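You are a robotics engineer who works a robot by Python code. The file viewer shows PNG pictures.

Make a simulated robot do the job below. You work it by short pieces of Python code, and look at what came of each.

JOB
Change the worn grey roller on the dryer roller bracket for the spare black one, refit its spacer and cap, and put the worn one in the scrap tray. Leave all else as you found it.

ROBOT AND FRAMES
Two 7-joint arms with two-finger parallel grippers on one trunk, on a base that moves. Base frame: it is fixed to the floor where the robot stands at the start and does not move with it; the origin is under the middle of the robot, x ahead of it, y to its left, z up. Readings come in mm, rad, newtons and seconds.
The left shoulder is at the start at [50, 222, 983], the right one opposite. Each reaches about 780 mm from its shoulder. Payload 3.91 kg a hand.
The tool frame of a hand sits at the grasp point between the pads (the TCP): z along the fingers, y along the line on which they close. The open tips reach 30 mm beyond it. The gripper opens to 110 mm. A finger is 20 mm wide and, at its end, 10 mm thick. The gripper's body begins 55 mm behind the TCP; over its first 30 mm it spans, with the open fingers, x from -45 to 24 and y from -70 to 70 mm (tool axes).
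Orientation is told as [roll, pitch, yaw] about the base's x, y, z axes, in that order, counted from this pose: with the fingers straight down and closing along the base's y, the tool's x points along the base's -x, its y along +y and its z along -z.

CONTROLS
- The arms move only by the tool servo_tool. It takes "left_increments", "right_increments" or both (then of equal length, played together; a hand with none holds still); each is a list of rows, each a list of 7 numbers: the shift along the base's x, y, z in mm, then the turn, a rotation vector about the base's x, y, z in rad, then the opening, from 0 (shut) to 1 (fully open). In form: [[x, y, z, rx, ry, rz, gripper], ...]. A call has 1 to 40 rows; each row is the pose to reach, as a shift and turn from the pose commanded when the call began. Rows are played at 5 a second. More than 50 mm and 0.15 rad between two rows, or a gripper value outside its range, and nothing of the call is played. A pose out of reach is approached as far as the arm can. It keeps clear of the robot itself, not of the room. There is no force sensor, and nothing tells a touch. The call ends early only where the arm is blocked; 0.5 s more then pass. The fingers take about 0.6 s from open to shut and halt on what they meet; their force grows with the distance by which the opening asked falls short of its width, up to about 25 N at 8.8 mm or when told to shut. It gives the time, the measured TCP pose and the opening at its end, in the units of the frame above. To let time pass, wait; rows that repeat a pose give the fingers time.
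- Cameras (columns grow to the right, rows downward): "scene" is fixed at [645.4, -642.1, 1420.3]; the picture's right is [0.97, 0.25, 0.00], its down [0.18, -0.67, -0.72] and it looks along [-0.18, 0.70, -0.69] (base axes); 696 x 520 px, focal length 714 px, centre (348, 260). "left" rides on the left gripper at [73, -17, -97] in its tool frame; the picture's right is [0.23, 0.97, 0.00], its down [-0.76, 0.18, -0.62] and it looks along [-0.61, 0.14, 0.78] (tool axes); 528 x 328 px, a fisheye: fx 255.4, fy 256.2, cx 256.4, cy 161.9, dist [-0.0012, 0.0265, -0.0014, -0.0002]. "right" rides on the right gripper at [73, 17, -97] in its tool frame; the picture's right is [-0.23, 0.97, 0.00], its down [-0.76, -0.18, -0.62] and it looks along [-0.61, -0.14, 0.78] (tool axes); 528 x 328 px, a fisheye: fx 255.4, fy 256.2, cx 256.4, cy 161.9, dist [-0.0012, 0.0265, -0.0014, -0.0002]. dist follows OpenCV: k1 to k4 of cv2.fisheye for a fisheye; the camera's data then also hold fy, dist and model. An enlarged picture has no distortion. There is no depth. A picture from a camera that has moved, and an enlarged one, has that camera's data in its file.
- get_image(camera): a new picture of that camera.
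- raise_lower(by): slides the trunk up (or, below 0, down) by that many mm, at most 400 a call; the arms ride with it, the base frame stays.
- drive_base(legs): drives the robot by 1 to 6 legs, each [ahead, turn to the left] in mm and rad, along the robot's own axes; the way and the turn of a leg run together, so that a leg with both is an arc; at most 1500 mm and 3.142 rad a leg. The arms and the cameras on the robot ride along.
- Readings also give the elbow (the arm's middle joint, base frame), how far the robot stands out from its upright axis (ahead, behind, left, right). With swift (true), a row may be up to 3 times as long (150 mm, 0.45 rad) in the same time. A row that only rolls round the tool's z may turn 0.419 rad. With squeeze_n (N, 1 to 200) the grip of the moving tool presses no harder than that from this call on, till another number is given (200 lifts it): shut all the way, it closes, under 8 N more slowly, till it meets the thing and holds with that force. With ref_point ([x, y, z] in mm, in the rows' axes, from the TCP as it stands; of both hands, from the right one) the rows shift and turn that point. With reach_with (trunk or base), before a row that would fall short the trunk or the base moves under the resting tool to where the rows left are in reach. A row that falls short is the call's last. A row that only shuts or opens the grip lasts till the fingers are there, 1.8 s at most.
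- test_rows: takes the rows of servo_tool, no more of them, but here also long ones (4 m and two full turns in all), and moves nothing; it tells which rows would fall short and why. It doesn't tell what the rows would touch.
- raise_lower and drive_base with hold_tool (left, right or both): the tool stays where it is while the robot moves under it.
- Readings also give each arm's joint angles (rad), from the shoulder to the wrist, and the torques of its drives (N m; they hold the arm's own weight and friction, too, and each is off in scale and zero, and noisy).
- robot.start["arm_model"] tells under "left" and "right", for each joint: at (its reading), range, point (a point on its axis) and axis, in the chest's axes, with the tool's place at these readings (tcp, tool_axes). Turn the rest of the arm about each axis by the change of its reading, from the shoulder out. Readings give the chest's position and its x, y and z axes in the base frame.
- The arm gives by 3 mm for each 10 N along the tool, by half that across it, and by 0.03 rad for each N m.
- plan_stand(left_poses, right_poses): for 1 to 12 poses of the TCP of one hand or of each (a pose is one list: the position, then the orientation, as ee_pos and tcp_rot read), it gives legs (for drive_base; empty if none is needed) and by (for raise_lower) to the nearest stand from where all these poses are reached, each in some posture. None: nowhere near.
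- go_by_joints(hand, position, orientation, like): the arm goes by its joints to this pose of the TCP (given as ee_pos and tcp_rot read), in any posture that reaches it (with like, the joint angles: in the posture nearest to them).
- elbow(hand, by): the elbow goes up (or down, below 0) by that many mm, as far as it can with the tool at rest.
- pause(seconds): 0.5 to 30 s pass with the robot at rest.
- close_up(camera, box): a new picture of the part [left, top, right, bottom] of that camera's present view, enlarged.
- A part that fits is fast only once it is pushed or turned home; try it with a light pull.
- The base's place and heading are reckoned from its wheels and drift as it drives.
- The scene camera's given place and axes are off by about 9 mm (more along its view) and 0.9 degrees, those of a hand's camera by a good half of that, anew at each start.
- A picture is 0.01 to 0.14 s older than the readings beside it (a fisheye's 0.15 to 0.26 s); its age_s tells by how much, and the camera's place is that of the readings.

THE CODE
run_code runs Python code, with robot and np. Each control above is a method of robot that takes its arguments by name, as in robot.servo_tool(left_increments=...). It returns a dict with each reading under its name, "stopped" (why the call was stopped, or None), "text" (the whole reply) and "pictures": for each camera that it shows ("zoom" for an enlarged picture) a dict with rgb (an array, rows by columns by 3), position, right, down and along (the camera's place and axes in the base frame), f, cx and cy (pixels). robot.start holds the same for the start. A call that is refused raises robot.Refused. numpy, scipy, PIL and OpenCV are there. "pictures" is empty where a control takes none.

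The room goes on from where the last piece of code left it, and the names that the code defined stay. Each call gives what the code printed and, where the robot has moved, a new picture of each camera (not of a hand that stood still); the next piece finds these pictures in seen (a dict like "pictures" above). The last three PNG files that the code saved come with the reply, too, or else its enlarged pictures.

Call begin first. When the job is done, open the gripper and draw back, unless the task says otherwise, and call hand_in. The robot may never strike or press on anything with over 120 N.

Request:
begin()

```text
The code runs in /workdir/runs/start0.
time_s: 0.0
left_ee_pos: [501.9, 122.2, 963.4]
left_tcp_rot: [-0.001, -0.001, -0.001]
left_opening: 109.9
left_joint angles: [1.717, 0.382, -1.206, 1.274, 1.585, -2.011, 0.92]
left_joint torques: [14.17, 1.35, 5.23, -0.48, -0.25, 0.01, -0.02]
left_elbow: [326.2, 317.3, 1031.0]
right_ee_pos: [317.7, -247.8, 964.5]
right_tcp_rot: [0.001, 0.001, 0.0]
right_opening: 110.1
right_joint angles: [1.791, 1.084, -1.164, 2.126, -1.133, 2.011, -1.977]
right_joint torques: [8.16, -1.88, 4.09, -0.82, 0.14, 0.1, -0.03]
right_elbow: [202.5, -478.9, 1021.8]
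trunk travel left (down, up): [-225.0, 257.0]
robot x, y, heading: [-1.9, 0.2, -0.0]
stands out: [550.0, 293.0, 388.0, 544.0]
chest position: [-1.5, -0.4, 983.6]
chest axes: [[1.0, 0.0, 0.0], [0.0, 1.0, 0.0], [0.0, 0.0, 1.0]]
at 0 s; pictures: scene, right, left
```

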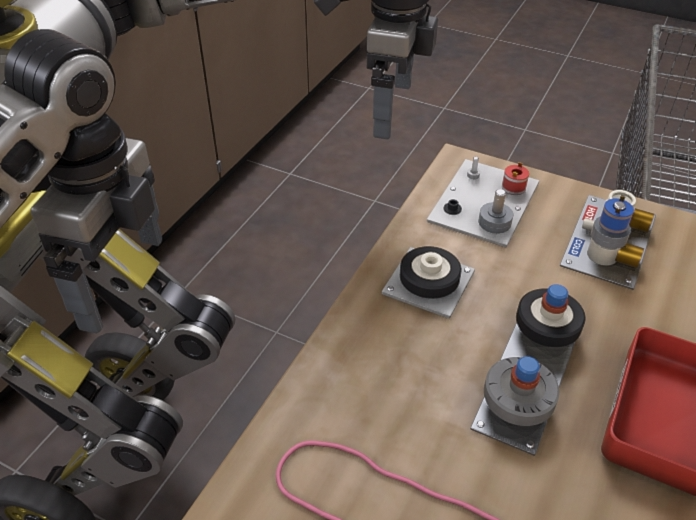

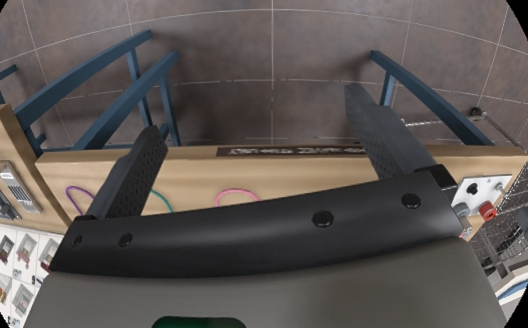

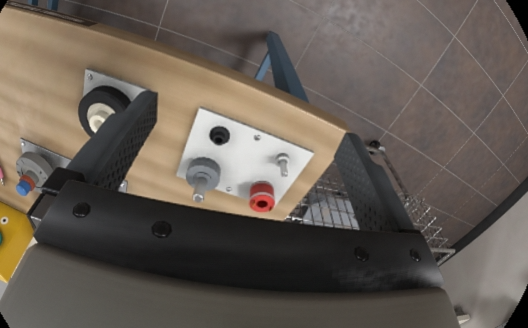

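```python
from PIL import Image
import json
print({k:v for k,v in robot.start.items() if k not in('pictures','text')})
def sv(p,name):
    Image.fromarray(np.asarray(p['rgb']).astype(np.uint8)).save(name)
for n,b in [('a',[460,270,620,460]),('b',[370,220,490,330]),('c',[420,140,670,300])]:
    r=robot.close_up(camera='scene',box=b)
    p=r['pictures']['zoom']; print({k:v for k,v in p.items() if k!='rgb'}, p['rgb'].shape)
    sv(p,n+'.png')
```

```text
{'stopped': None, 'time_s': 0.0, 'left_ee_pos': [501.9, 122.2, 963.4], 'left_tcp_rot': [-0.001, -0.001, -0.001], 'left_opening': 109.9, 'left_joint angles': [1.717, 0.382, -1.206, 1.274, 1.585, -2.011, 0.92], 'left_joint torques': [14.17, 1.35, 5.23, -0.48, -0.25, 0.01, -0.02], 'left_elbow': [326.2, 317.3, 1031.0], 'right_ee_pos': [317.7, -247.8, 964.5], 'right_tcp_rot': [0.001, 0.001, 0.0], 'right_opening': 110.1, 'right_joint angles': [1.791, 1.084, -1.164, 2.126, -1.133, 2.011, -1.977], 'right_joint torques': [8.16, -1.88, 4.09, -0.82, 0.14, 0.1, -0.03], 'right_elbow': [202.5, -478.9, 1021.8], 'trunk travel left (down, up)': [-225.0, 257.0], 'robot x, y, heading': [-1.9, 0.2, -0.0], 'stands out': [550.0, 293.0, 388.0, 544.0], 'chest position': [-1.5, -0.4, 983.6], 'chest axes': [[1.0, 0.0, 0.0], [0.0, 1.0, 0.0], [0.0, 0.0, 1.0]], 'arm_model': {'left': {'at': [1.7174, 0.38293, -1.2069, 1.27444, 1.58406, -2.0101, 0.92014], 'range': [[-1.15192, 2.96706], [-0.40143, 2.56563], [-2.56563, 2.56563], [0.03491, 2.51327], [-2.86234, 2.86234], [-2.00713, 2.00713], [-3.00197, 3.00197]], 'point': [[50.0, 157.8, 0.0], [50.0, 222.2, 0.0], [131.9, 255.6, 12.1], [329.0, 316.1, 48.4], [395.3, 261.9, 87.8], [502.8, 120.9, 171.1], [502.8, 120.9, 116.1]], 'axis': [[0.0, -1.0, 0.0], [-0.1462, 0.0, 0.9893], [-0.9176, -0.3736, -0.1356], [0.2681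, -0.3302, -0.905], [-0.5485, 0.72, -0.4252], [-0.7955, -0.606, 0.0001], [0.0001, 0.0, 1.0]], 'slides': [False, False, False, False, False, False, False], 'tcp': [502.7, 120.9, -18.9], 'tool_axes': [[-1.0, -0.0002, 0.0001], [-0.0002, 1.0, 0.0], [-0.0001, 0.0, -1.0]]}, 'right': {'at': [1.79158, 1.08333, -1.16379, 2.12599, -1.13237, 2.00992, -1.97798], 'range': [[-1.15192, 2.96706], [-0.40143, 2.56563], [-2.56563, 2.56563], [0.03491, 2.51327], [-2.86234, 2.86234], [-2.00713, 2.00713], [-3.00197, 3.00197]], 'point': [[50.0, -157.8, 0.0], [50.0, -222.2, 0.0], [90.8, -301.1, 9.2], [200.1, -476.6, 41.8], [248.3, -410.5, 88.7], [318.5, -247.7, 171.9], [318.5, -247.7, 116.9]], 'axis': [[0.0, -1.0, 0.0], [0.2189, 0.0, -0.9757], [0.457, -0.8836, 0.1025], [-0.5424, -0.1854, 0.8194], [0.3582, 0.8312, 0.4252], [-0.9183, 0.3958, -0.0002], [0.0002, -0.0001, -1.0]], 'slides': [False, False, False, False, False, False, False], 'tcp': [318.5, -247.7, -18.1], 'tool_axes': [[-1.0, -0.0002, -0.0002], [-0.0002, 1.0, -0.0001], [0.0002, -0.0001, -1.0]]}}}
{'position': array([ 645.4, -642.1, 1420.3]), 'right': array([0.9672, 0.2539, 0.    ]), 'down': array([ 0.1755, -0.6688, -0.7224]), 'along': array([-0.1834,  0.6988, -0.6914]), 'f': 1955.0, 'cx': -177.5, 'cy': -27.4, 'age_s': 0.106} (520, 696, 3)
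{'position': array([ 645.4, -642.1, 1420.3]), 'right': array([0.9672, 0.2539, 0.    ]), 'down': array([ 0.1755, -0.6688, -0.7224]), 'along': array([-0.1834,  0.6988, -0.6914]), 'f': 3376.9, 'cx': -39.6, 'cy': 189.1, 'age_s': 0.106} (520, 696, 3)
{'position': array([ 645.4, -642.1, 1420.3]), 'right': array([0.9672, 0.2539, 0.    ]), 'down': array([ 0.1755, -0.6688, -0.7224]), 'along': array([-0.1834,  0.6988, -0.6914]), 'f': 1988.7, 'cx': -200.4, 'cy': 371.4, 'age_s': 0.106} (520, 696, 3)
at 0 s; pictures: a.png, b.png, c.png
```

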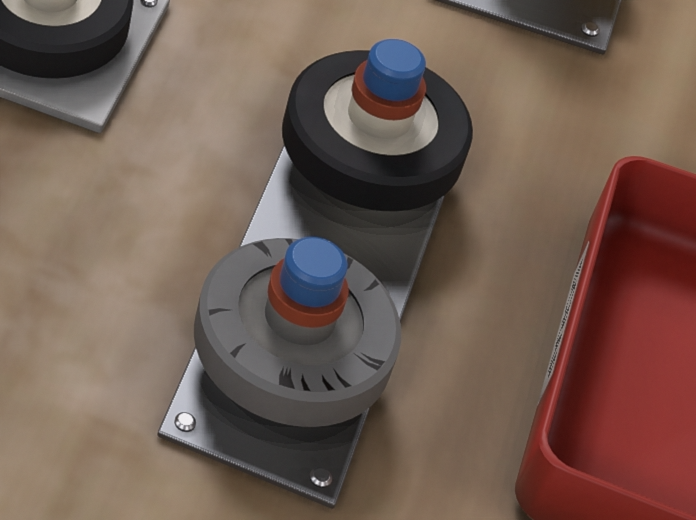

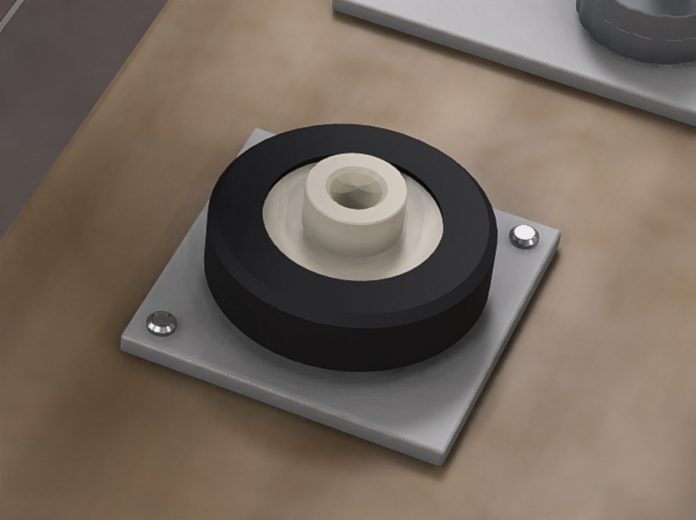

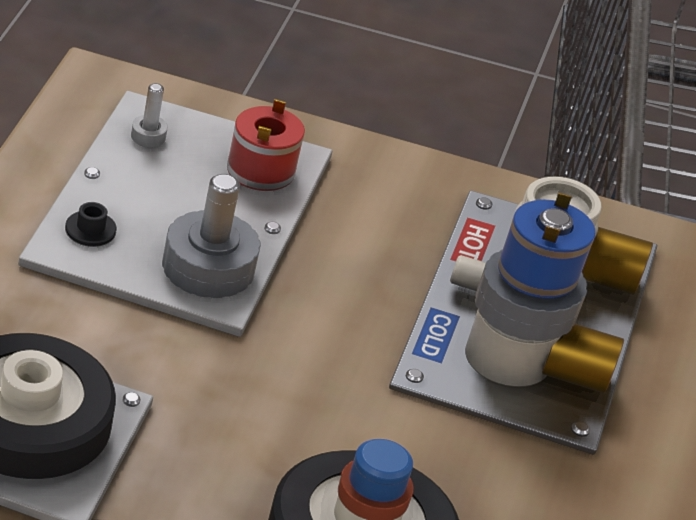

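```python
import cv2
from scipy.spatial.transform import Rotation as Rot
def ray(p,u,v):
    f=p['f']; fy=p.get('fy',f)
    if p.get('dist') is not None and 'fish' in str(p.get('model','')):
        K=np.array([[f,0,p['cx']],[0,fy,p['cy']],[0,0,1.]])
        xd=(u-p['cx'])/f; yd=(v-p['cy'])/fy
        td=np.hypot(xd,yd); th=td; k=p['dist']
        for i in range(20):
            th=th-(th*(1+k[0]*th**2+k[1]*th**4+k[2]*th**6+k[3]*th**8)-td)/(1+3*k[0]*th**2+5*k[1]*th**4+7*k[2]*th**6+9*k[3]*th**8)
        s=np.sin(th)/max(td,1e-9)
        d=np.array([xd*s,yd*s,np.cos(th)])
    else:
        d=np.array([(u-p['cx'])/f,(v-p['cy'])/fy,1.])
    w=d[0]*np.array(p['right'])+d[1]*np.array(p['down'])+d[2]*np.array(p['along'])
    return np.array(p['position'],float), w/np.linalg.norm(w)
def proj(p,X):
    X=np.atleast_2d(X)-np.array(p['position'])
    x=X@np.array(p['right']); y=X@np.array(p['down']); z=X@np.array(p['along'])
    f=p['f']; fy=p.get('fy',f)
    if p.get('dist') is not None and 'fish' in str(p.get('model','')):
        r=np.hypot(x,y); th=np.arctan2(r,z); k=p['dist']
        td=th*(1+k[0]*th**2+k[1]*th**4+k[2]*th**6+k[3]*th**8)
        return np.c_[p['cx']+f*td*x/np.maximum(r,1e-9),p['cy']+fy*td*y/np.maximum(r,1e-9)]
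    return np.c_[p['cx']+f*x/z,p['cy']+fy*y/z]
def tri(rs):
    A=np.zeros((3,3));b=np.zeros(3)
    for o,d in rs:
        M=np.eye(3)-np.outer(d,d);A+=M;b+=M@o
    X=np.linalg.solve(A,b)
    return X,[float(np.linalg.norm(np.cross(X-o,d))) for o,d in rs]
def onz(p,u,v,z):
    o,d=ray(p,u,v); return o+d*(z-o[2])/d[2]
def meta(p): return {k:v for k,v in p.items() if k!='rgb'}
S=robot.start['pictures']
for k in S: print(k,meta(S[k]))
np.set_printoptions(precision=2,suppress=True)
for n,a,b in [('stud top',(499,192),(198,197)),('blk',(453,203),(219,136)),('red',(516,171),(262,203)),('plate c',(427,220),(199,107)),('plate c2',(508,245),(177,175)),('worn cap',(528,364),(22,187)),('spare',(432,258),(96,122))]:
    print(n,tri([ray(S['scene'],*a),ray(S['left'],*b)]))
```

```text
scene {'position': array([ 645.4, -642.1, 1420.3]), 'right': array([0.9672, 0.2539, 0.    ]), 'down': array([ 0.1755, -0.6688, -0.7224]), 'along': array([-0.1834,  0.6988, -0.6914]), 'f': 714.3, 'cx': 348.0, 'cy': 260.0, 'age_s': 0.106}
right {'position': array([ 245.7, -230.4, 1062.7]), 'right': array([ 2.269e-01,  9.739e-01, -7.000e-04]), 'down': array([ 0.762 , -0.1771,  0.6229]), 'along': array([ 0.6066, -0.1419, -0.7823]), 'f': 255.4, 'cx': 256.4, 'cy': 161.9, 'fy': 256.2, 'dist': array([-0.0012,  0.0265, -0.0014, -0.0002]), 'model': 'fisheye', 'age_s': 0.214}
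left {'position': array([ 428.8,  104.4, 1061.9]), 'right': array([-0.2281,  0.9736,  0.0016]), 'down': array([0.7617, 0.1775, 0.6231]), 'along': array([ 0.6064,  0.1434, -0.7821]), 'f': 255.4, 'cx': 256.4, 'cy': 161.9, 'fy': 256.2, 'dist': array([-0.0012,  0.0265, -0.0014, -0.0002]), 'model': 'fisheye', 'age_s': 0.195}
stud top (array([648.93,  87.56, 863.05]), [0.5938779369290264, 0.5938779369289415])
blk (array([591.28, 100.28, 822.  ]), [2.802827891348999, 2.802827891349129])
red (array([666.17, 168.25, 840.17]), [1.1898935952952134, 1.189893595295182])
plate c (array([563.7 ,  71.69, 811.42]), [1.321859740818258, 1.3218597408181847])
plate c2 (array([671.4 ,  50.97, 810.5 ]), [0.9303706015879073, 0.9303706015879223])
worn cap (array([ 702.61, -186.49,  872.74]), [2.1984679780555068, 2.198467978055451])
spare (array([584.3 , -38.09, 847.83]), [3.4724551657322142, 3.4724551657321947])
at 0 s; pictures: none, as the robot has not moved
```

```python
sc=S['scene']
for n,uv,z in [('tbl corner',(446,144),805),('tbl edge',(183,519),805),('tray c1',(640,328),845),('tray c2',(606,432),845),('tray c3',(696,470),845),('good cap',(557,291),873),('belt',(305,441),808),('wheel',(120,370),100),('knee',(232,325),350)]:
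    print(n,onz(sc,*uv,z))
r=robot.plan_stand(right_poses=[[703,-186,830,0,0,0],[703,-186,960,0,0,0],[584,-38,830,0,0,0],[584,-38,960,0,0,0],[860,-150,900,0,0,0],[600,-230,820,0,0,0]])
print(r['text'])
for n,cam,b in [('a','right',[0,0,264,260]),('b','right',[200,60,528,260]),('c','scene',[0,200,400,520])]:
    r=robot.close_up(camera=cam,box=b)
    p=r['pictures']['zoom']
    sv(p,n+'.png')
```

```text
tbl corner [560.51 260.61 805.  ]
tbl edge [ 423.9  -385.45  805.  ]
tray c1 [818.47 -82.88 845.  ]
tray c2 [ 783.82 -223.62  845.  ]
tray c3 [ 861.45 -243.7   845.  ]
good cap [726.59 -78.66 873.  ]
belt [ 507.35 -282.16  808.  ]
wheel [-119.65  204.65  100.  ]
knee [186.68 201.41 350.  ]
legs: [[300.0, 0.0], [0.0, 0.262]]
by: 200.0
at 0 s; pictures: scene, a.png, b.png, c.png
```

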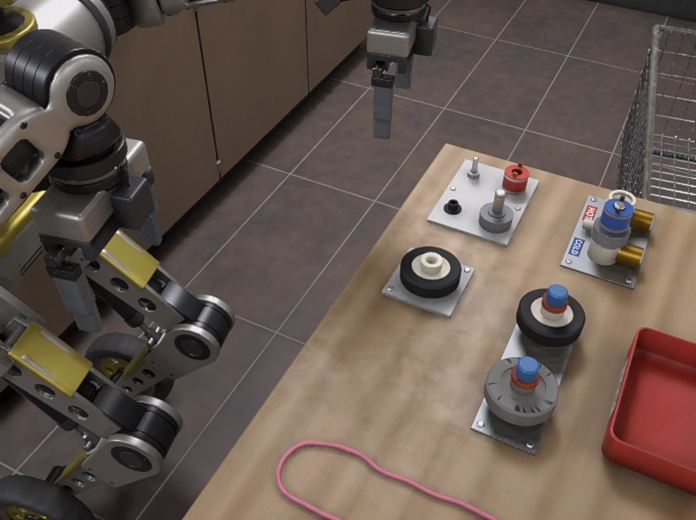

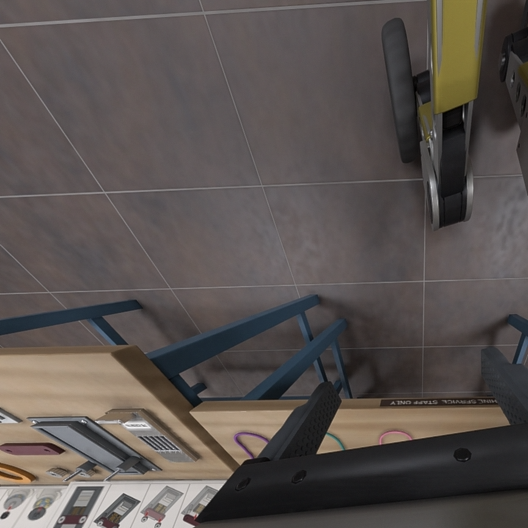

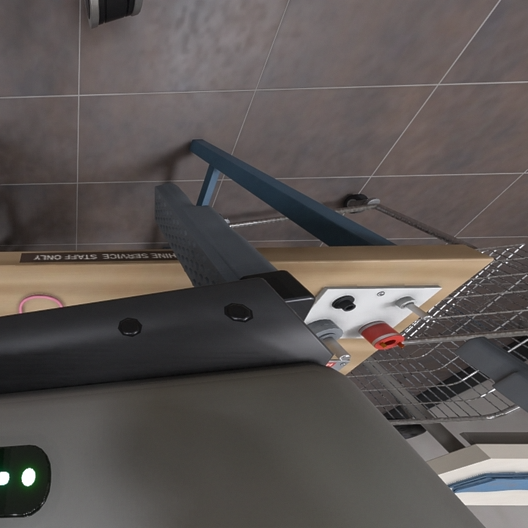

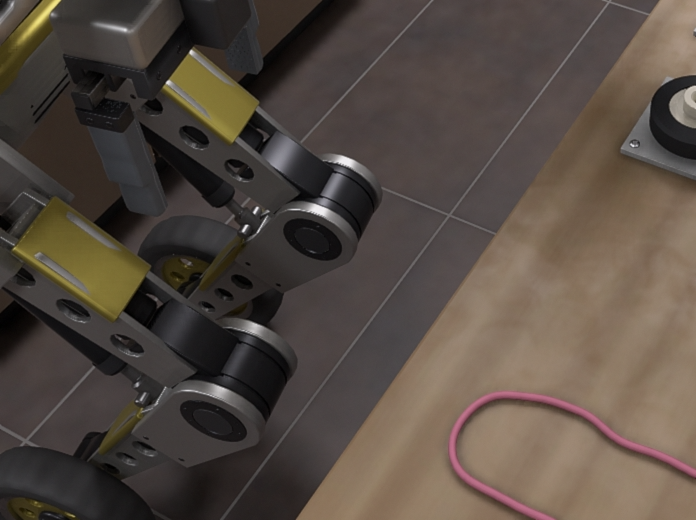

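```python
r=robot.raise_lower(by=170); print(r['text'])
r=robot.drive_base(legs=[[250,0]]); print(r['text'])
```

```text
time_s: 2.7
left_ee_pos: [502.9, 121.3, 1134.3]
left_tcp_rot: [-0.001, -0.001, -0.001]
left_opening: 109.9
left_joint angles: [1.714, 0.384, -1.206, 1.276, 1.581, -2.011, 0.92]
left_joint torques: [14.5, 1.09, 5.52, -0.53, -0.08, -0.03, -0.05]
left_elbow: [327.4, 315.2, 1201.4]
right_ee_pos: [319.1, -248.0, 1134.2]
right_tcp_rot: [0.001, 0.001, 0.0]
right_opening: 110.1
right_joint angles: [1.787, 1.086, -1.162, 2.128, -1.134, 2.009, -1.979]
right_joint torques: [8.68, -2.57, 4.32, -1.31, 0.23, 0.25, -0.05]
right_elbow: [200.1, -477.7, 1195.7]
trunk travel left (down, up): [-395.0, 87.0]
robot x, y, heading: [-1.9, 0.2, -0.0]
stands out: [551.0, 293.0, 389.0, 544.0]
chest position: [0.3, -1.1, 1153.8]
chest axes: [[1.0, 0.0, -0.0001], [0.0, 1.0, 0.0], [0.0001, 0.0, 1.0]]
time_s: 4.9
left_ee_pos: [750.9, 122.9, 1133.7]
left_tcp_rot: [0.001, -0.001, 0.003]
left_opening: 109.9
left_joint angles: [1.716, 0.382, -1.204, 1.276, 1.581, -2.011, 0.92]
left_joint torques: [14.01, 1.92, 5.77, -0.22, -0.17, -0.02, -0.04]
left_elbow: [574.8, 318.6, 1201.8]
right_ee_pos: [567.0, -245.7, 1135.0]
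right_tcp_rot: [0.001, 0.0, 0.004]
right_opening: 110.1
right_joint angles: [1.789, 1.084, -1.161, 2.126, -1.133, 2.011, -1.977]
right_joint torques: [8.55, -1.8, 3.93, -0.98, 0.1, 0.16, -0.02]
right_elbow: [448.1, -472.3, 1194.6]
trunk travel left (down, up): [-395.0, 87.0]
robot x, y, heading: [251.2, 0.2, 0.006]
stands out: [551.0, 293.0, 389.0, 544.0]
chest position: [245.8, 0.5, 1153.3]
chest axes: [[1.0, 0.0039, -0.0003], [-0.0039, 1.0, 0.0], [0.0003, 0.0, 1.0]]
at 5 s; pictures: scene, right, left
```

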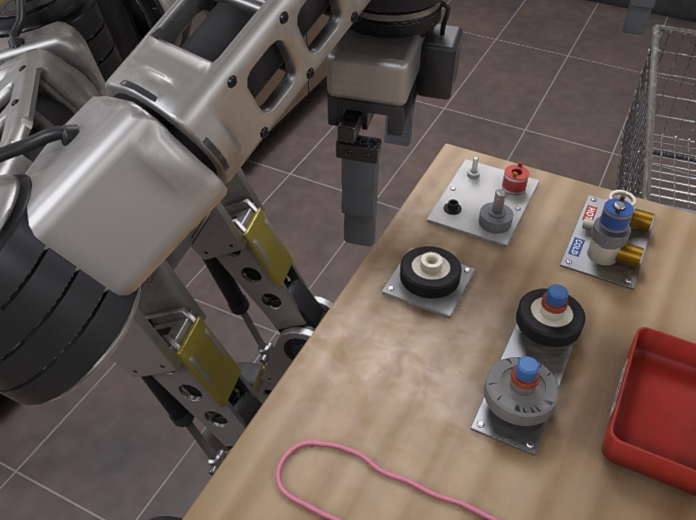

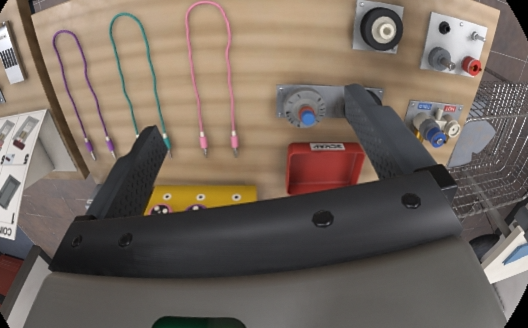

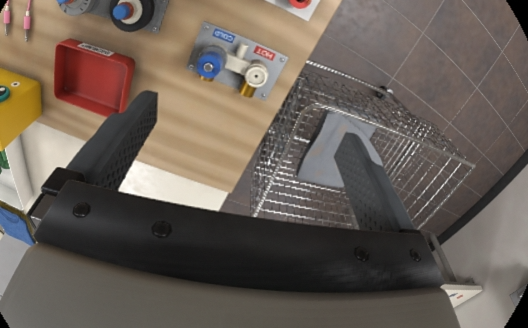

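```python
R0=np.diag([-1.,1,-1])
def Rm(rpy): return Rot.from_euler('xyz',rpy).as_matrix()
ST={}
def upd(r):
    for k,v in r.items():
        if k not in('pictures','text'): ST[k]=v
    return r
upd(r)
def pos(h='right'): return np.array(ST[h+'_ee_pos'],float)
def rot(h='right'): return np.array(ST[h+'_tcp_rot'],float)
CMD={h:[pos(h),Rm(rot(h)),1.0] for h in('left','right')}
def show(h='right'):
    print(h,'t',ST['time_s'],'pos',pos(h),'rot',np.round(rot(h),3).tolist(),'open',ST[h+'_opening'],'cmd',CMD[h][0],'tq',ST[h+'_joint torques'],'stop',ST.get('stopped'))
def mkrows(h,P,rpy,g,step,astep):
    p0,R_0,g0=CMD[h]
    P=p0 if P is None else np.array(P,float)
    R1=R_0 if rpy is None else (Rm(rpy) if np.ndim(rpy)==1 else rpy)
    g=g0 if g is None else g
    rv=Rot.from_matrix(R1@R_0.T).as_rotvec(); d=P-p0
    n=int(max(1,np.ceil(np.linalg.norm(d)/step),np.ceil(np.linalg.norm(rv)/astep)))
    rows=[list(map(float,[*(d*i/n),*(rv*i/n),g])) for i in range(1,n+1)]
    return rows,P,R1,g
def move(P=None,rpy=None,g=None,h='right',step=30,astep=0.12,hold=0,quiet=False,**kw):
    rows,P,R1,g=mkrows(h,P,rpy,g,step,astep)
    rows=rows+[rows[-1]]*hold
    assert len(rows)<=40,len(rows)
    r=upd(robot.servo_tool(**{h+'_increments':rows},**kw))
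    if r['stopped'] or np.linalg.norm(pos(h)-P)>8:
        print('!!',r['text'])
        CMD[h]=[pos(h),Rm(rot(h)),g]
        raise RuntimeError('move short')
    CMD[h]=[P,R1,g]
    if not quiet: show(h)
    return r
def rel(d,h='right',**kw): return move(CMD[h][0]+np.array(d,float),h=h,**kw)
PIC={}
def zoom(cam,box,name=None):
    r=robot.close_up(camera=cam,box=[float(b) for b in box]); p=r['pictures']['zoom']
    p['tcp']={h:(pos(h),rot(h)) for h in('left','right')}; p['cam']=cam
    if name: PIC[name]=p; sv(p,name+'.png')
    return p
def snap(cam):
    r=robot.get_image(camera=cam); p=r['pictures'][cam]; p['tcp']={h:(pos(h),rot(h)) for h in('left','right')}; p['cam']=cam; return p
def zat(cam,X,half,name=None,p=None):
    p=p or snap(cam); u,v=proj(p,X)[0]
    H,W=p['rgb'].shape[:2]
    hx=half; hy=half*(0.747 if cam=='scene' else 1)
    return zoom(cam,[max(0,u-hx),max(0,v-hy),min(W,u+hx),min(H,v+hy)],name)
WORN=np.array([703,-186,860.]); SPARE=np.array([584,-38,840.])
r=move([670,-186,960],[0,0,-0.21])
print(r['text'])
z=zat('right',WORN,70,'w1'); print(meta(z))
```

```text
right t 6.9 pos [ 669.6 -184.5  960.6] rot [-0.003, -0.001, -0.209] open 110.1 cmd [ 670. -186.  960.] tq [11.4, -0.09, 5.64, 1.03, 0.0, 0.07, 0.02] stop None
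time_s: 6.9
left_ee_pos: [751.1, 123.1, 1133.8]
left_tcp_rot: [0.001, -0.001, 0.003]
left_opening: 109.9
left_joint angles: [1.696, 0.389, -1.201, 1.292, 1.571, -2.004, 0.925]
left_joint torques: [14.95, 1.73, 5.17, -0.29, -0.2, -0.01, -0.06]
left_elbow: [572.8, 323.0, 1204.1]
right_ee_pos: [669.6, -184.5, 960.6]
right_tcp_rot: [-0.003, -0.001, -0.209]
right_opening: 110.1
right_joint angles: [1.515, 0.833, -1.539, 1.897, -1.611, 1.576, -1.864]
right_joint torques: [11.4, -0.09, 5.64, 1.03, 0.0, 0.07, 0.02]
right_elbow: [513.9, -426.7, 1149.6]
right joints allow a turn about the tool's z of: [4.887, -1.047]
trunk travel left (down, up): [-395.0, 87.0]
robot x, y, heading: [249.2, 2.9, 0.004]
stands out: [550.0, 293.0, 390.0, 490.0]
chest position: [247.4, 1.7, 1160.9]
chest axes: [[1.0, 0.0039, 0.0002], [-0.0039, 1.0, 0.0], [-0.0002, 0.0, 1.0]]
{'position': array([ 602.6, -152.5, 1057.7]), 'right': array([ 0.43,  0.91, -0.  ]), 'down': array([ 0.71, -0.33,  0.62]), 'along': array([ 0.56, -0.27, -0.78]), 'f': 869.0, 'cx': 204.7, 'cy': 446.7, 'age_s': 0.209, 'tcp': {'left': (array([ 751.1,  123.1, 1133.8]), array([ 0., -0.,  0.])), 'right': (array([ 669.6, -184.5,  960.6]), array([-0.  , -0.  , -0.21]))}, 'cam': 'right'}
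at 7 s; pictures: scene, right, w1.png
```

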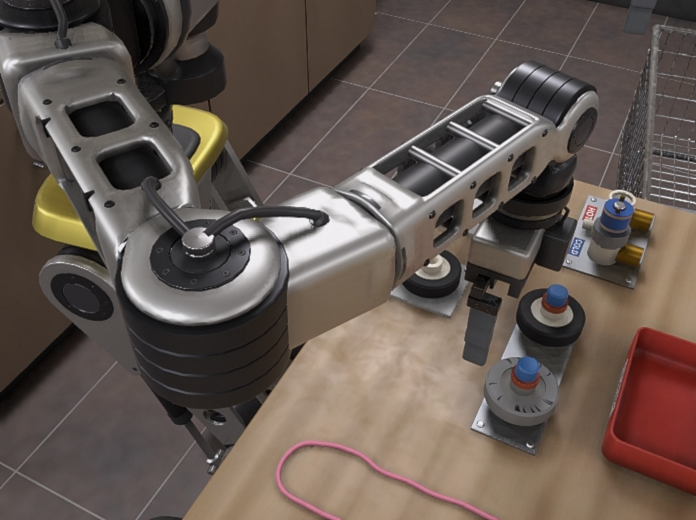

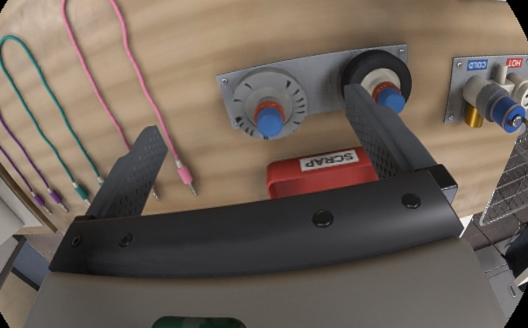

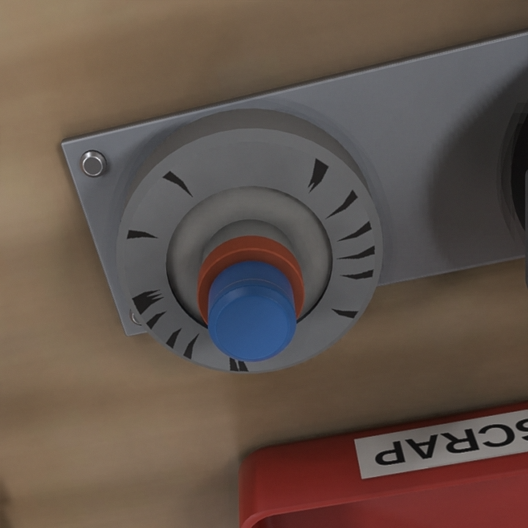

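```python
views=[([690,-186,935],[0,0,-0.21]),([660,-186,945],[0,-0.35,-0.21]),([720,-186,950],[0,0.3,-0.21]),([700,-200,945],[0,0,0.55]),([700,-170,945],[0,0,-1.0]),([703,-170,945],[0,0,-1.78]),([703,-150,950],[0,-0.35,-1.78]),([690,-160,950],[-0.3,0,-0.6]),([690,-210,950],[0.3,0,-0.21])]
for i,(P,o) in enumerate(views):
    move(P,o,hold=2)
    zat('right',[703,-186,845],85,f'v{i}')
def sheet(names,out,cols=3,size=None):
    ims=[Image.fromarray(PIC[n]['rgb']) for n in names]
    w,h=size or ims[0].size
    W=Image.new('RGB',(w*cols,h*((len(ims)+cols-1)//cols)))
    for i,m in enumerate(ims): W.paste(m.resize((w,h)),(w*(i%cols),h*(i//cols)))
    W.save(out)
import os
for i in range(9): os.remove(f'v{i}.png')
sheet([f'v{i}' for i in range(9)],'sheet.png')
```

```text
right t 7.7 pos [ 691.  -187.6  933.6] rot [-0.003, -0.001, -0.209] open 110.1 cmd [ 690. -186.  935.] tq [12.61, 0.2, 5.95, 1.87, 0.0, 0.1, 0.0] stop None
right t 8.8 pos [ 660.7 -186.4  944.7] rot [-0.004, -0.357, -0.208] open 110.1 cmd [ 660. -186.  945.] tq [9.91, -0.63, 4.97, 1.25, -0.15, 0.21, -0.1] stop None
right t 10.5 pos [ 720.  -184.9  949.9] rot [0.0, 0.304, -0.209] open 110.1 cmd [ 720. -186.  950.] tq [14.01, 0.08, 5.21, 1.63, 0.23, 0.24, -0.04] stop None
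right t 12.6 pos [ 699.3 -199.4  945.2] rot [-0.002, -0.001, 0.551] open 110.1 cmd [ 700. -200.  945.] tq [12.12, -0.54, 5.56, 1.31, 0.06, 0.13, -0.05] stop None
right t 15.7 pos [ 699.8 -170.6  944.1] rot [-0.006, -0.003, -1.001] open 110.1 cmd [ 700. -170.  945.] tq [12.42, -0.37, 5.94, 1.57, 0.17, 0.08, -0.12] stop None
right t 17.6 pos [ 703.4 -170.   944.3] rot [-0.002, 0.0, -1.78] open 110.1 cmd [ 703. -170.  945.] tq [13.14, -0.57, 5.76, 1.7, 0.12, 0.19, -0.08] stop None
right t 19.0 pos [ 702.8 -150.6  950.7] rot [-0.004, -0.351, -1.781] open 110.1 cmd [ 703. -150.  950.] tq [13.99, -0.21, 5.68, 0.96, 0.02, 0.51, -0.05] stop None
right t 21.7 pos [ 690.1 -161.1  951.9] rot [-0.302, 0.0, -0.595] open 110.1 cmd [ 690. -160.  950.] tq [13.25, -0.86, 5.56, 1.28, 0.12, 0.46, 0.0] stop None
right t 23.6 pos [ 689.9 -209.3  949.2] rot [0.295, -0.005, -0.214] open 110.1 cmd [ 690. -210.  950.] tq [11.08, -0.04, 5.64, 1.38, 0.18, -0.01, 0.03] stop None
at 24 s; pictures: scene, right, sheet.png
```

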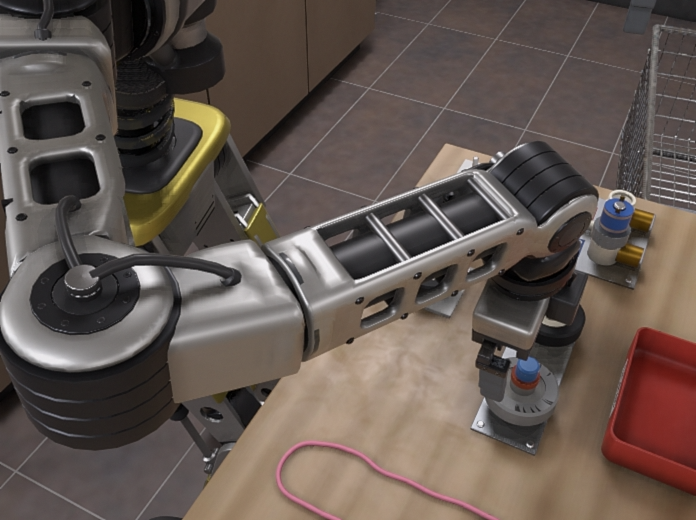

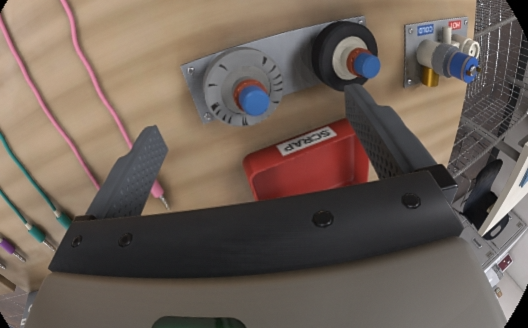

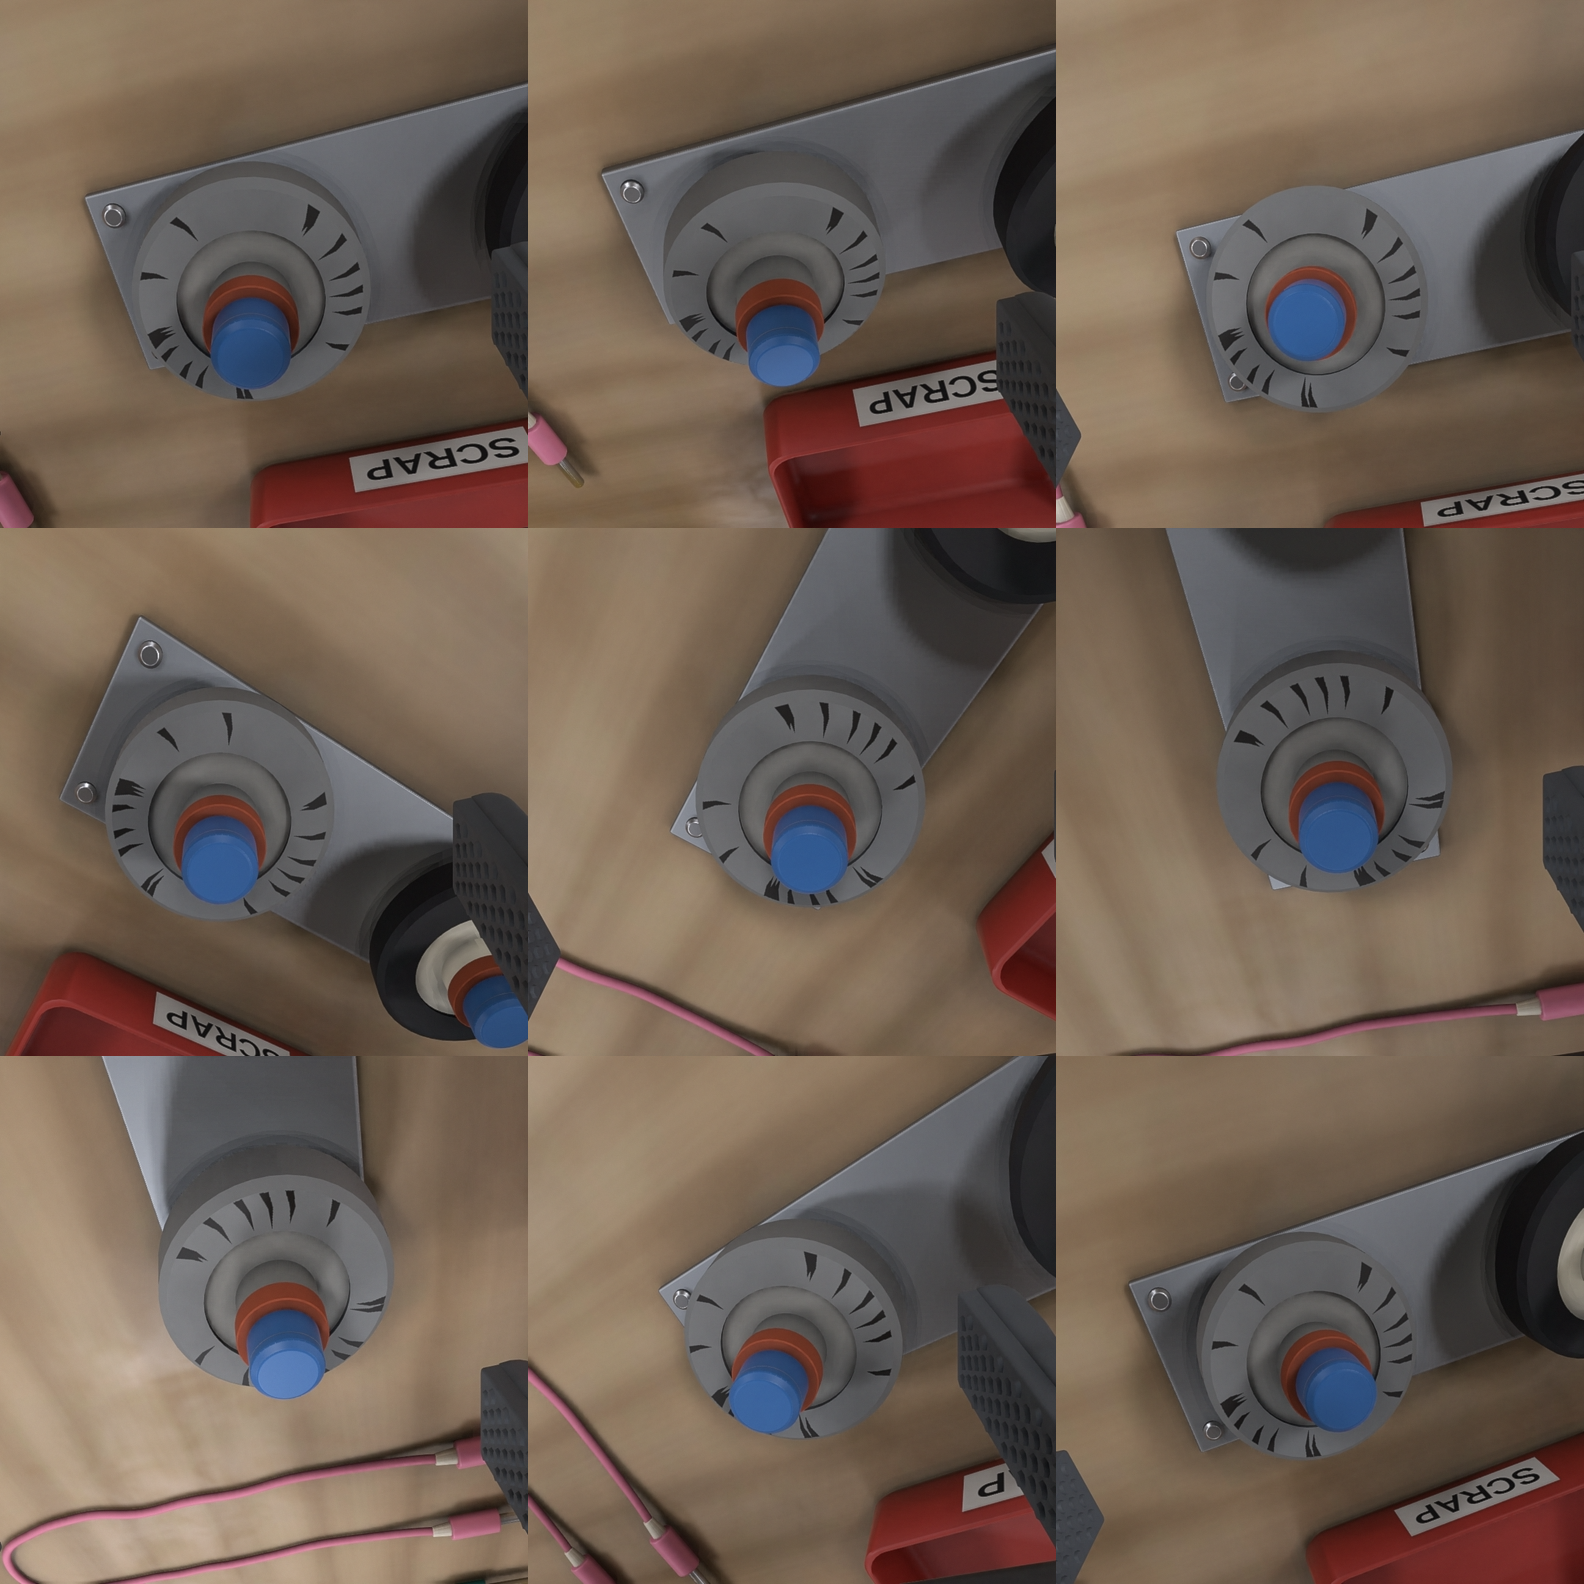

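```python
from scipy.optimize import least_squares
from scipy import ndimage as ndi
obs={0:dict(A=(184,228),B=(311,218),H=(338,347),I=(152,276),s1=(113,215),c1=(85,196)),
1:dict(A=(715,234),B=(835,218),I=(683,273),H=(853,322),s1=(631,191),c1=(602,172)),
2:dict(A=(1254,231),B=(1369,221),I=(1224,276),H=(1400,351),s1=(1199,247),c1=(1176,230)),
3:dict(A=(228,727),I=(168,738),B=(315,802),H=(250,906),s1=(149,654),s2=(85,793),c1=(140,617)),
4:dict(B=(786,716),A=(714,804),H=(908,783),I=(729,856),s1=(694,827),c1=(671,830)),
5:dict(B=(1248,738),H=(1387,699),A=(1262,850),I=(1305,877)),
6:dict(B=(188,1254),H=(334,1212),A=(202,1358)),
7:dict(A=(707,1300),B=(810,1264),H=(880,1372),I=(698,1348),s1=(682,1299),c1=(660,1289)),
8:dict(A=(1251,1293),B=(1364,1274),I=(1221,1344),H=(1392,1394),s1=(1159,1300),s2=(1212,1431),c1=(1129,1282))}
O=[]
for i,d in obs.items():
    g=PIC[f'v{i}']['rgb'].astype(float).mean(2)
    for k,(u,v) in d.items():
        u-=528*(i%3); v-=528*(i//3)
        if k in 'ABHI':
            w=g[v-20:v+21,u-20:u+21]; bg=np.median(w); m=w<bg*0.72
            L,n=ndi.label(m); cs=ndi.center_of_mass(m,L,range(1,n+1)); 
            j=np.argmin([np.hypot(c[0]-20,c[1]-20) for c in cs]); 
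            u2,v2=u-20+cs[j][1]+.5,v-20+cs[j][0]+.5
            if np.hypot(u2-u,v2-v)>4: print('far',i,k,u,v,u2,v2)
            else: u,v=u2,v2
        O.append((f'v{i}',k,u,v))
CAL={'right':np.zeros(6),'left':np.zeros(6),'scene':np.zeros(6)}
def cor(p,c=None,dp=None):
    c=CAL[p['cam']] if c is None else c
    A=np.c_[p['right'],p['down'],p['along']]
    q=dict(p); q['position']=np.array(p['position'])+A@c[:3]
    B=A@Rot.from_rotvec(c[3:6]).as_matrix()
    if dp is not None: q['position']=q['position']+dp
    q['right'],q['down'],q['along']=B.T
    return q
keys=sorted({o[1] for o in O})
X0=np.array([tri([ray(PIC[n],u,v) for n,k,u,v in O if k==kk])[0] for kk in keys])
def res(x):
    X=x[6:].reshape(-1,3); out=[]
    for n,k,u,v in O: out+=list(proj(cor(PIC[n],x[:6]),X[keys.index(k)])[0]-[u,v])
    return np.r_[out,x[:3]/4,x[3:6]/0.008]
x0=np.r_[np.zeros(6),X0.ravel()]
print('before',res(x0).std())
s=least_squares(res,x0); print('after',s.fun.std(),s.x[:3],s.x[3:6]*1000)
C=np.linalg.inv(s.jac.T@s.jac)*s.fun.var(); print(np.sqrt(np.diag(C))[:9])
for k,X in zip(keys,s.x[6:].reshape(-1,3)): print(k,X)
for i in range(9):
    print(i,np.mean([s.fun[2*j:2*j+2] for j,o in enumerate(O) if o[0]==f'v{i}'],0),PIC[f'v{i}']['f'])
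CAL['right']=s.x[:6].copy()
```

```text
far 1 A 187 234 184.79268292682926 230.58943089430895
before 5.020795503509199
after 1.6030369339654176 [ 7.27 -0.56  5.51] [-20.62 -17.24   0.56]
[1.24 1.33 1.9  0.01 0.01 0.01 0.31 0.31 0.74]
A [ 683.14 -195.95  840.61]
B [ 696.47 -162.86  839.76]
H [ 737.21 -169.9   840.23]
I [ 692.   -211.81  839.82]
c1 [ 671.17 -228.97  803.84]
s1 [ 679.75 -223.57  806.21]
s2 [ 731.25 -234.78  802.77]
0 [ 0.48 -3.45] 675.3
1 [-0.83  0.89] 657.8
2 [ 0.32 -0.08] 674.1
3 [1.46 2.08] 664.8
4 [-0.26  1.25] 678.3
5 [ 1.73 -1.09] 676.6
6 [ 1.35 -1.18] 658.6
7 [-1.7  -0.05] 674.1
8 [-1.37  0.33] 662.7
at 24 s; pictures: none, as the robot has not moved
```

```python
def res2(x):
    X=x[6:6+3*len(keys)].reshape(-1,3); D=x[6+3*len(keys):].reshape(-1,6); out=[]
    Q={}
    for i in range(9):
        p=PIC[f'v{i}']; q=cor(p,x[:6]); t=p['tcp']['right'][0]; dR=Rot.from_rotvec(D[i,3:]).as_matrix()
        q['position']=t+dR@(q['position']-t)+D[i,:3]
        for a in('right','down','along'): q[a]=dR@q[a]
        Q[f'v{i}']=q
    for n,k,u,v in O: out+=list((proj(Q[n],X[keys.index(k)])[0]-[u,v])/0.7)
    return np.r_[out,x[:3]/3,x[3:6]/0.006,(D[:,:3]/0.5).ravel(),(D[:,3:]/0.002).ravel()]
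s2=least_squares(res2,np.r_[s.x,np.zeros(54)],loss='soft_l1'); print(s2.fun.std(),s2.x[:3],s2.x[3:6]*1000)
C=np.linalg.inv(s2.jac.T@s2.jac); print(np.sqrt(np.diag(C))[:9]*[1,1,1,1e3,1e3,1e3,1,1,1])
for k,X in zip(keys,s2.x[6:6+3*len(keys)].reshape(-1,3)): print(k,X)
print(s2.x[6+3*len(keys):].reshape(-1,6)*[1,1,1,1e3,1e3,1e3])
CAL['right']=s2.x[:6].copy()
move([640,-186,945],[0,0,-0.21],hold=1)
def toolpt(v,h='right',p=None):
    P,o=(pos(h),rot(h)) if p is None else p['tcp'][h]
    return P+np.atleast_2d(v)@(Rm(o)@R0).T
for i,g in enumerate([0.0,0.25,0.6]):
    move(g=g,hold=3)
    z=zoom('right',[176,60,356,240],f'f{i}')
    print(ST['right_opening'])
```

```text
0.6240977341696324 [3.28 3.62 2.05] [-3.67  1.15 -1.12]
[0.97 1.31 2.96 4.05 4.35 4.85 0.54 0.46 1.27]
A [ 682.48 -196.4   838.92]
B [ 695.77 -162.28  838.55]
H [ 737.7  -169.09  838.69]
I [ 691.62 -212.34  838.52]
c1 [ 670.12 -229.55  801.61]
s1 [ 678.85 -223.95  804.03]
s2 [ 727.94 -233.92  809.08]
[[-0.91  1.   -0.37  0.59  0.87 -0.07]
 [-0.06 -0.14  0.11  0.09 -0.37 -0.3 ]
 [ 0.15 -0.02 -0.65  0.5  -1.5   0.41]
 [ 0.43  1.    0.19  1.19 -0.09 -0.86]
 [-0.14 -0.22  0.01 -0.89  0.39  1.45]
 [ 0.43  0.08  0.07  0.12 -0.45  0.51]
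 [ 0.31 -0.09  0.05 -0.16 -0.64 -0.3 ]
 [-0.39 -0.31  0.37 -0.69  1.31 -2.65]
 [-0.13 -0.31 -0.02 -1.07  0.16  1.09]]
right t 24.6 pos [ 640.5 -185.9  942.9] rot [-0.006, -0.002, -0.215] open 110.1 cmd [ 640. -186.  945.] tq [10.71, -0.34, 5.09, 1.28, 0.18, 0.07, -0.08] stop None
right t 26.2 pos [ 640.6 -185.7  943. ] rot [-0.005, -0.001, -0.211] open 0.0 cmd [ 640. -186.  945.] tq [11.23, -0.06, 5.38, 1.29, 0.1, 0.14, -0.07] stop None
0.0
right t 27.4 pos [ 640.6 -185.7  943. ] rot [-0.005, -0.001, -0.211] open 28.0 cmd [ 640. -186.  945.] tq [10.85, -0.15, 5.08, 1.15, 0.09, 0.13, -0.08] stop None
28.0
right t 28.6 pos [ 640.6 -185.7  943. ] rot [-0.005, -0.001, -0.211] open 66.0 cmd [ 640. -186.  945.] tq [10.87, -0.15, 5.29, 1.0, 0.1, 0.24, -0.07] stop None
66.0
at 29 s; pictures: scene, right, f0.png, f1.png, f2.png
```

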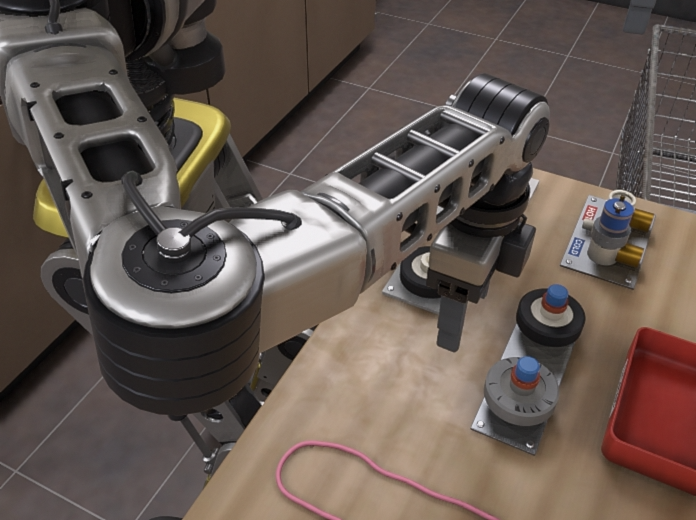

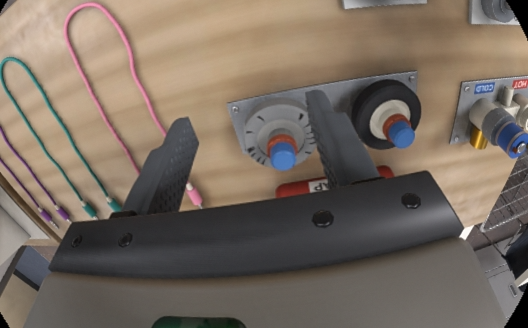

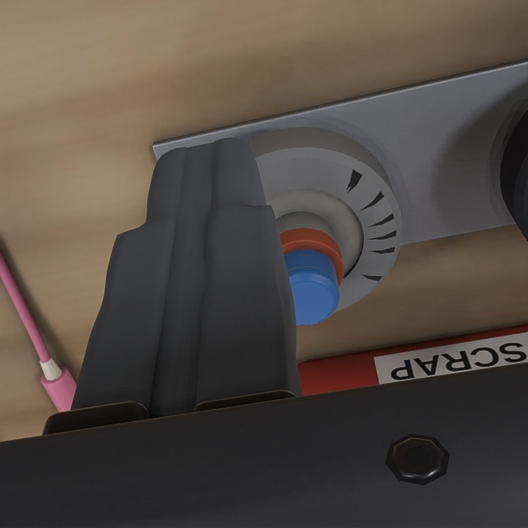

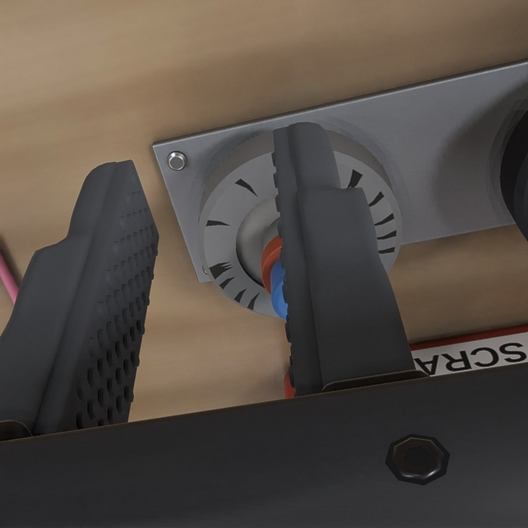

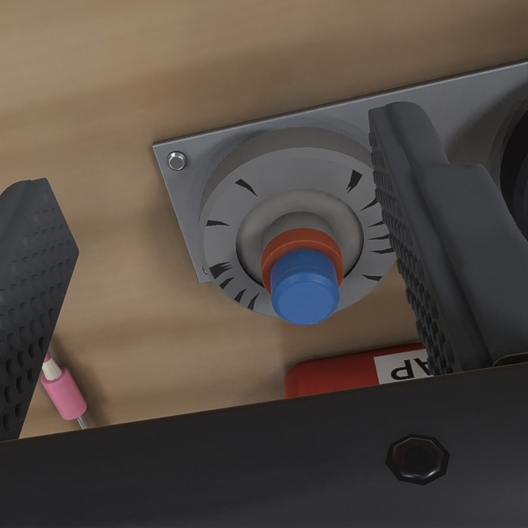

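```python
from PIL import ImageDraw
def overlay(name,polys,out=None,scale=2,crop=None):
    p=PIC[name] if isinstance(name,str) else name
    q=cor(p); im=Image.fromarray(p['rgb']); im=im.resize((im.width*scale,im.height*scale),Image.BICUBIC); d=ImageDraw.Draw(im)
    for P,c in polys:
        uv=proj(q,P)*scale
        if len(uv)==1: u,v=uv[0]; d.line([u-5,v,u+5,v],fill=c); d.line([u,v-5,u,v+5],fill=c)
        elif len(uv)>30:
            for u,v in uv: d.ellipse([u-1,v-1,u+1,v+1],fill=c)
        else: d.line([tuple(x) for x in uv],fill=c)
    if crop: im=im.crop([c*scale for c in crop])
    if out: im.save(out)
    return im
def circ(c,r,n=48):
    a=np.linspace(0,2*np.pi,n,endpoint=False); return np.c_[c[0]+r*np.cos(a),c[1]+r*np.sin(a),np.full(n,c[2])]
def hcat(ims,out):
    W=Image.new('RGB',(sum(i.width for i in ims),max(i.height for i in ims))); x=0
    for i in ims: W.paste(i,(x,0)); x+=i.width
    W.save(out)
ims=[]
for n,w in(('f1',28),('f2',66)):
    pl=[]
    for sg in(1,-1):
        pl.append((toolpt([[10,sg*w/2,-20],[10,sg*w/2,30],[-10,sg*w/2,30],[-10,sg*w/2,-20]],p=PIC[n]),'yellow'))
        pl.append((toolpt([[10,sg*w/2,30],[10,sg*(w/2+10),30]],p=PIC[n]),'yellow'))
    ims.append(overlay(n,pl,crop=[0,60,470,420]))
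hcat(ims,'o1.png')
cx,cy=708.5,-188
pl=[(circ([cx,cy,838.7],33),'yellow'),(circ([cx,cy,838.7],21),'yellow'),(circ([cx,cy,858],12.5),'lime'),(circ([cx,cy,878],8.5),'white')]
hcat([overlay(n,pl,scale=3,crop=[130,130,410,410]) for n in('v1','v6')],'o2.png')
```

```text
at 29 s; pictures: o1.png, o2.png
```

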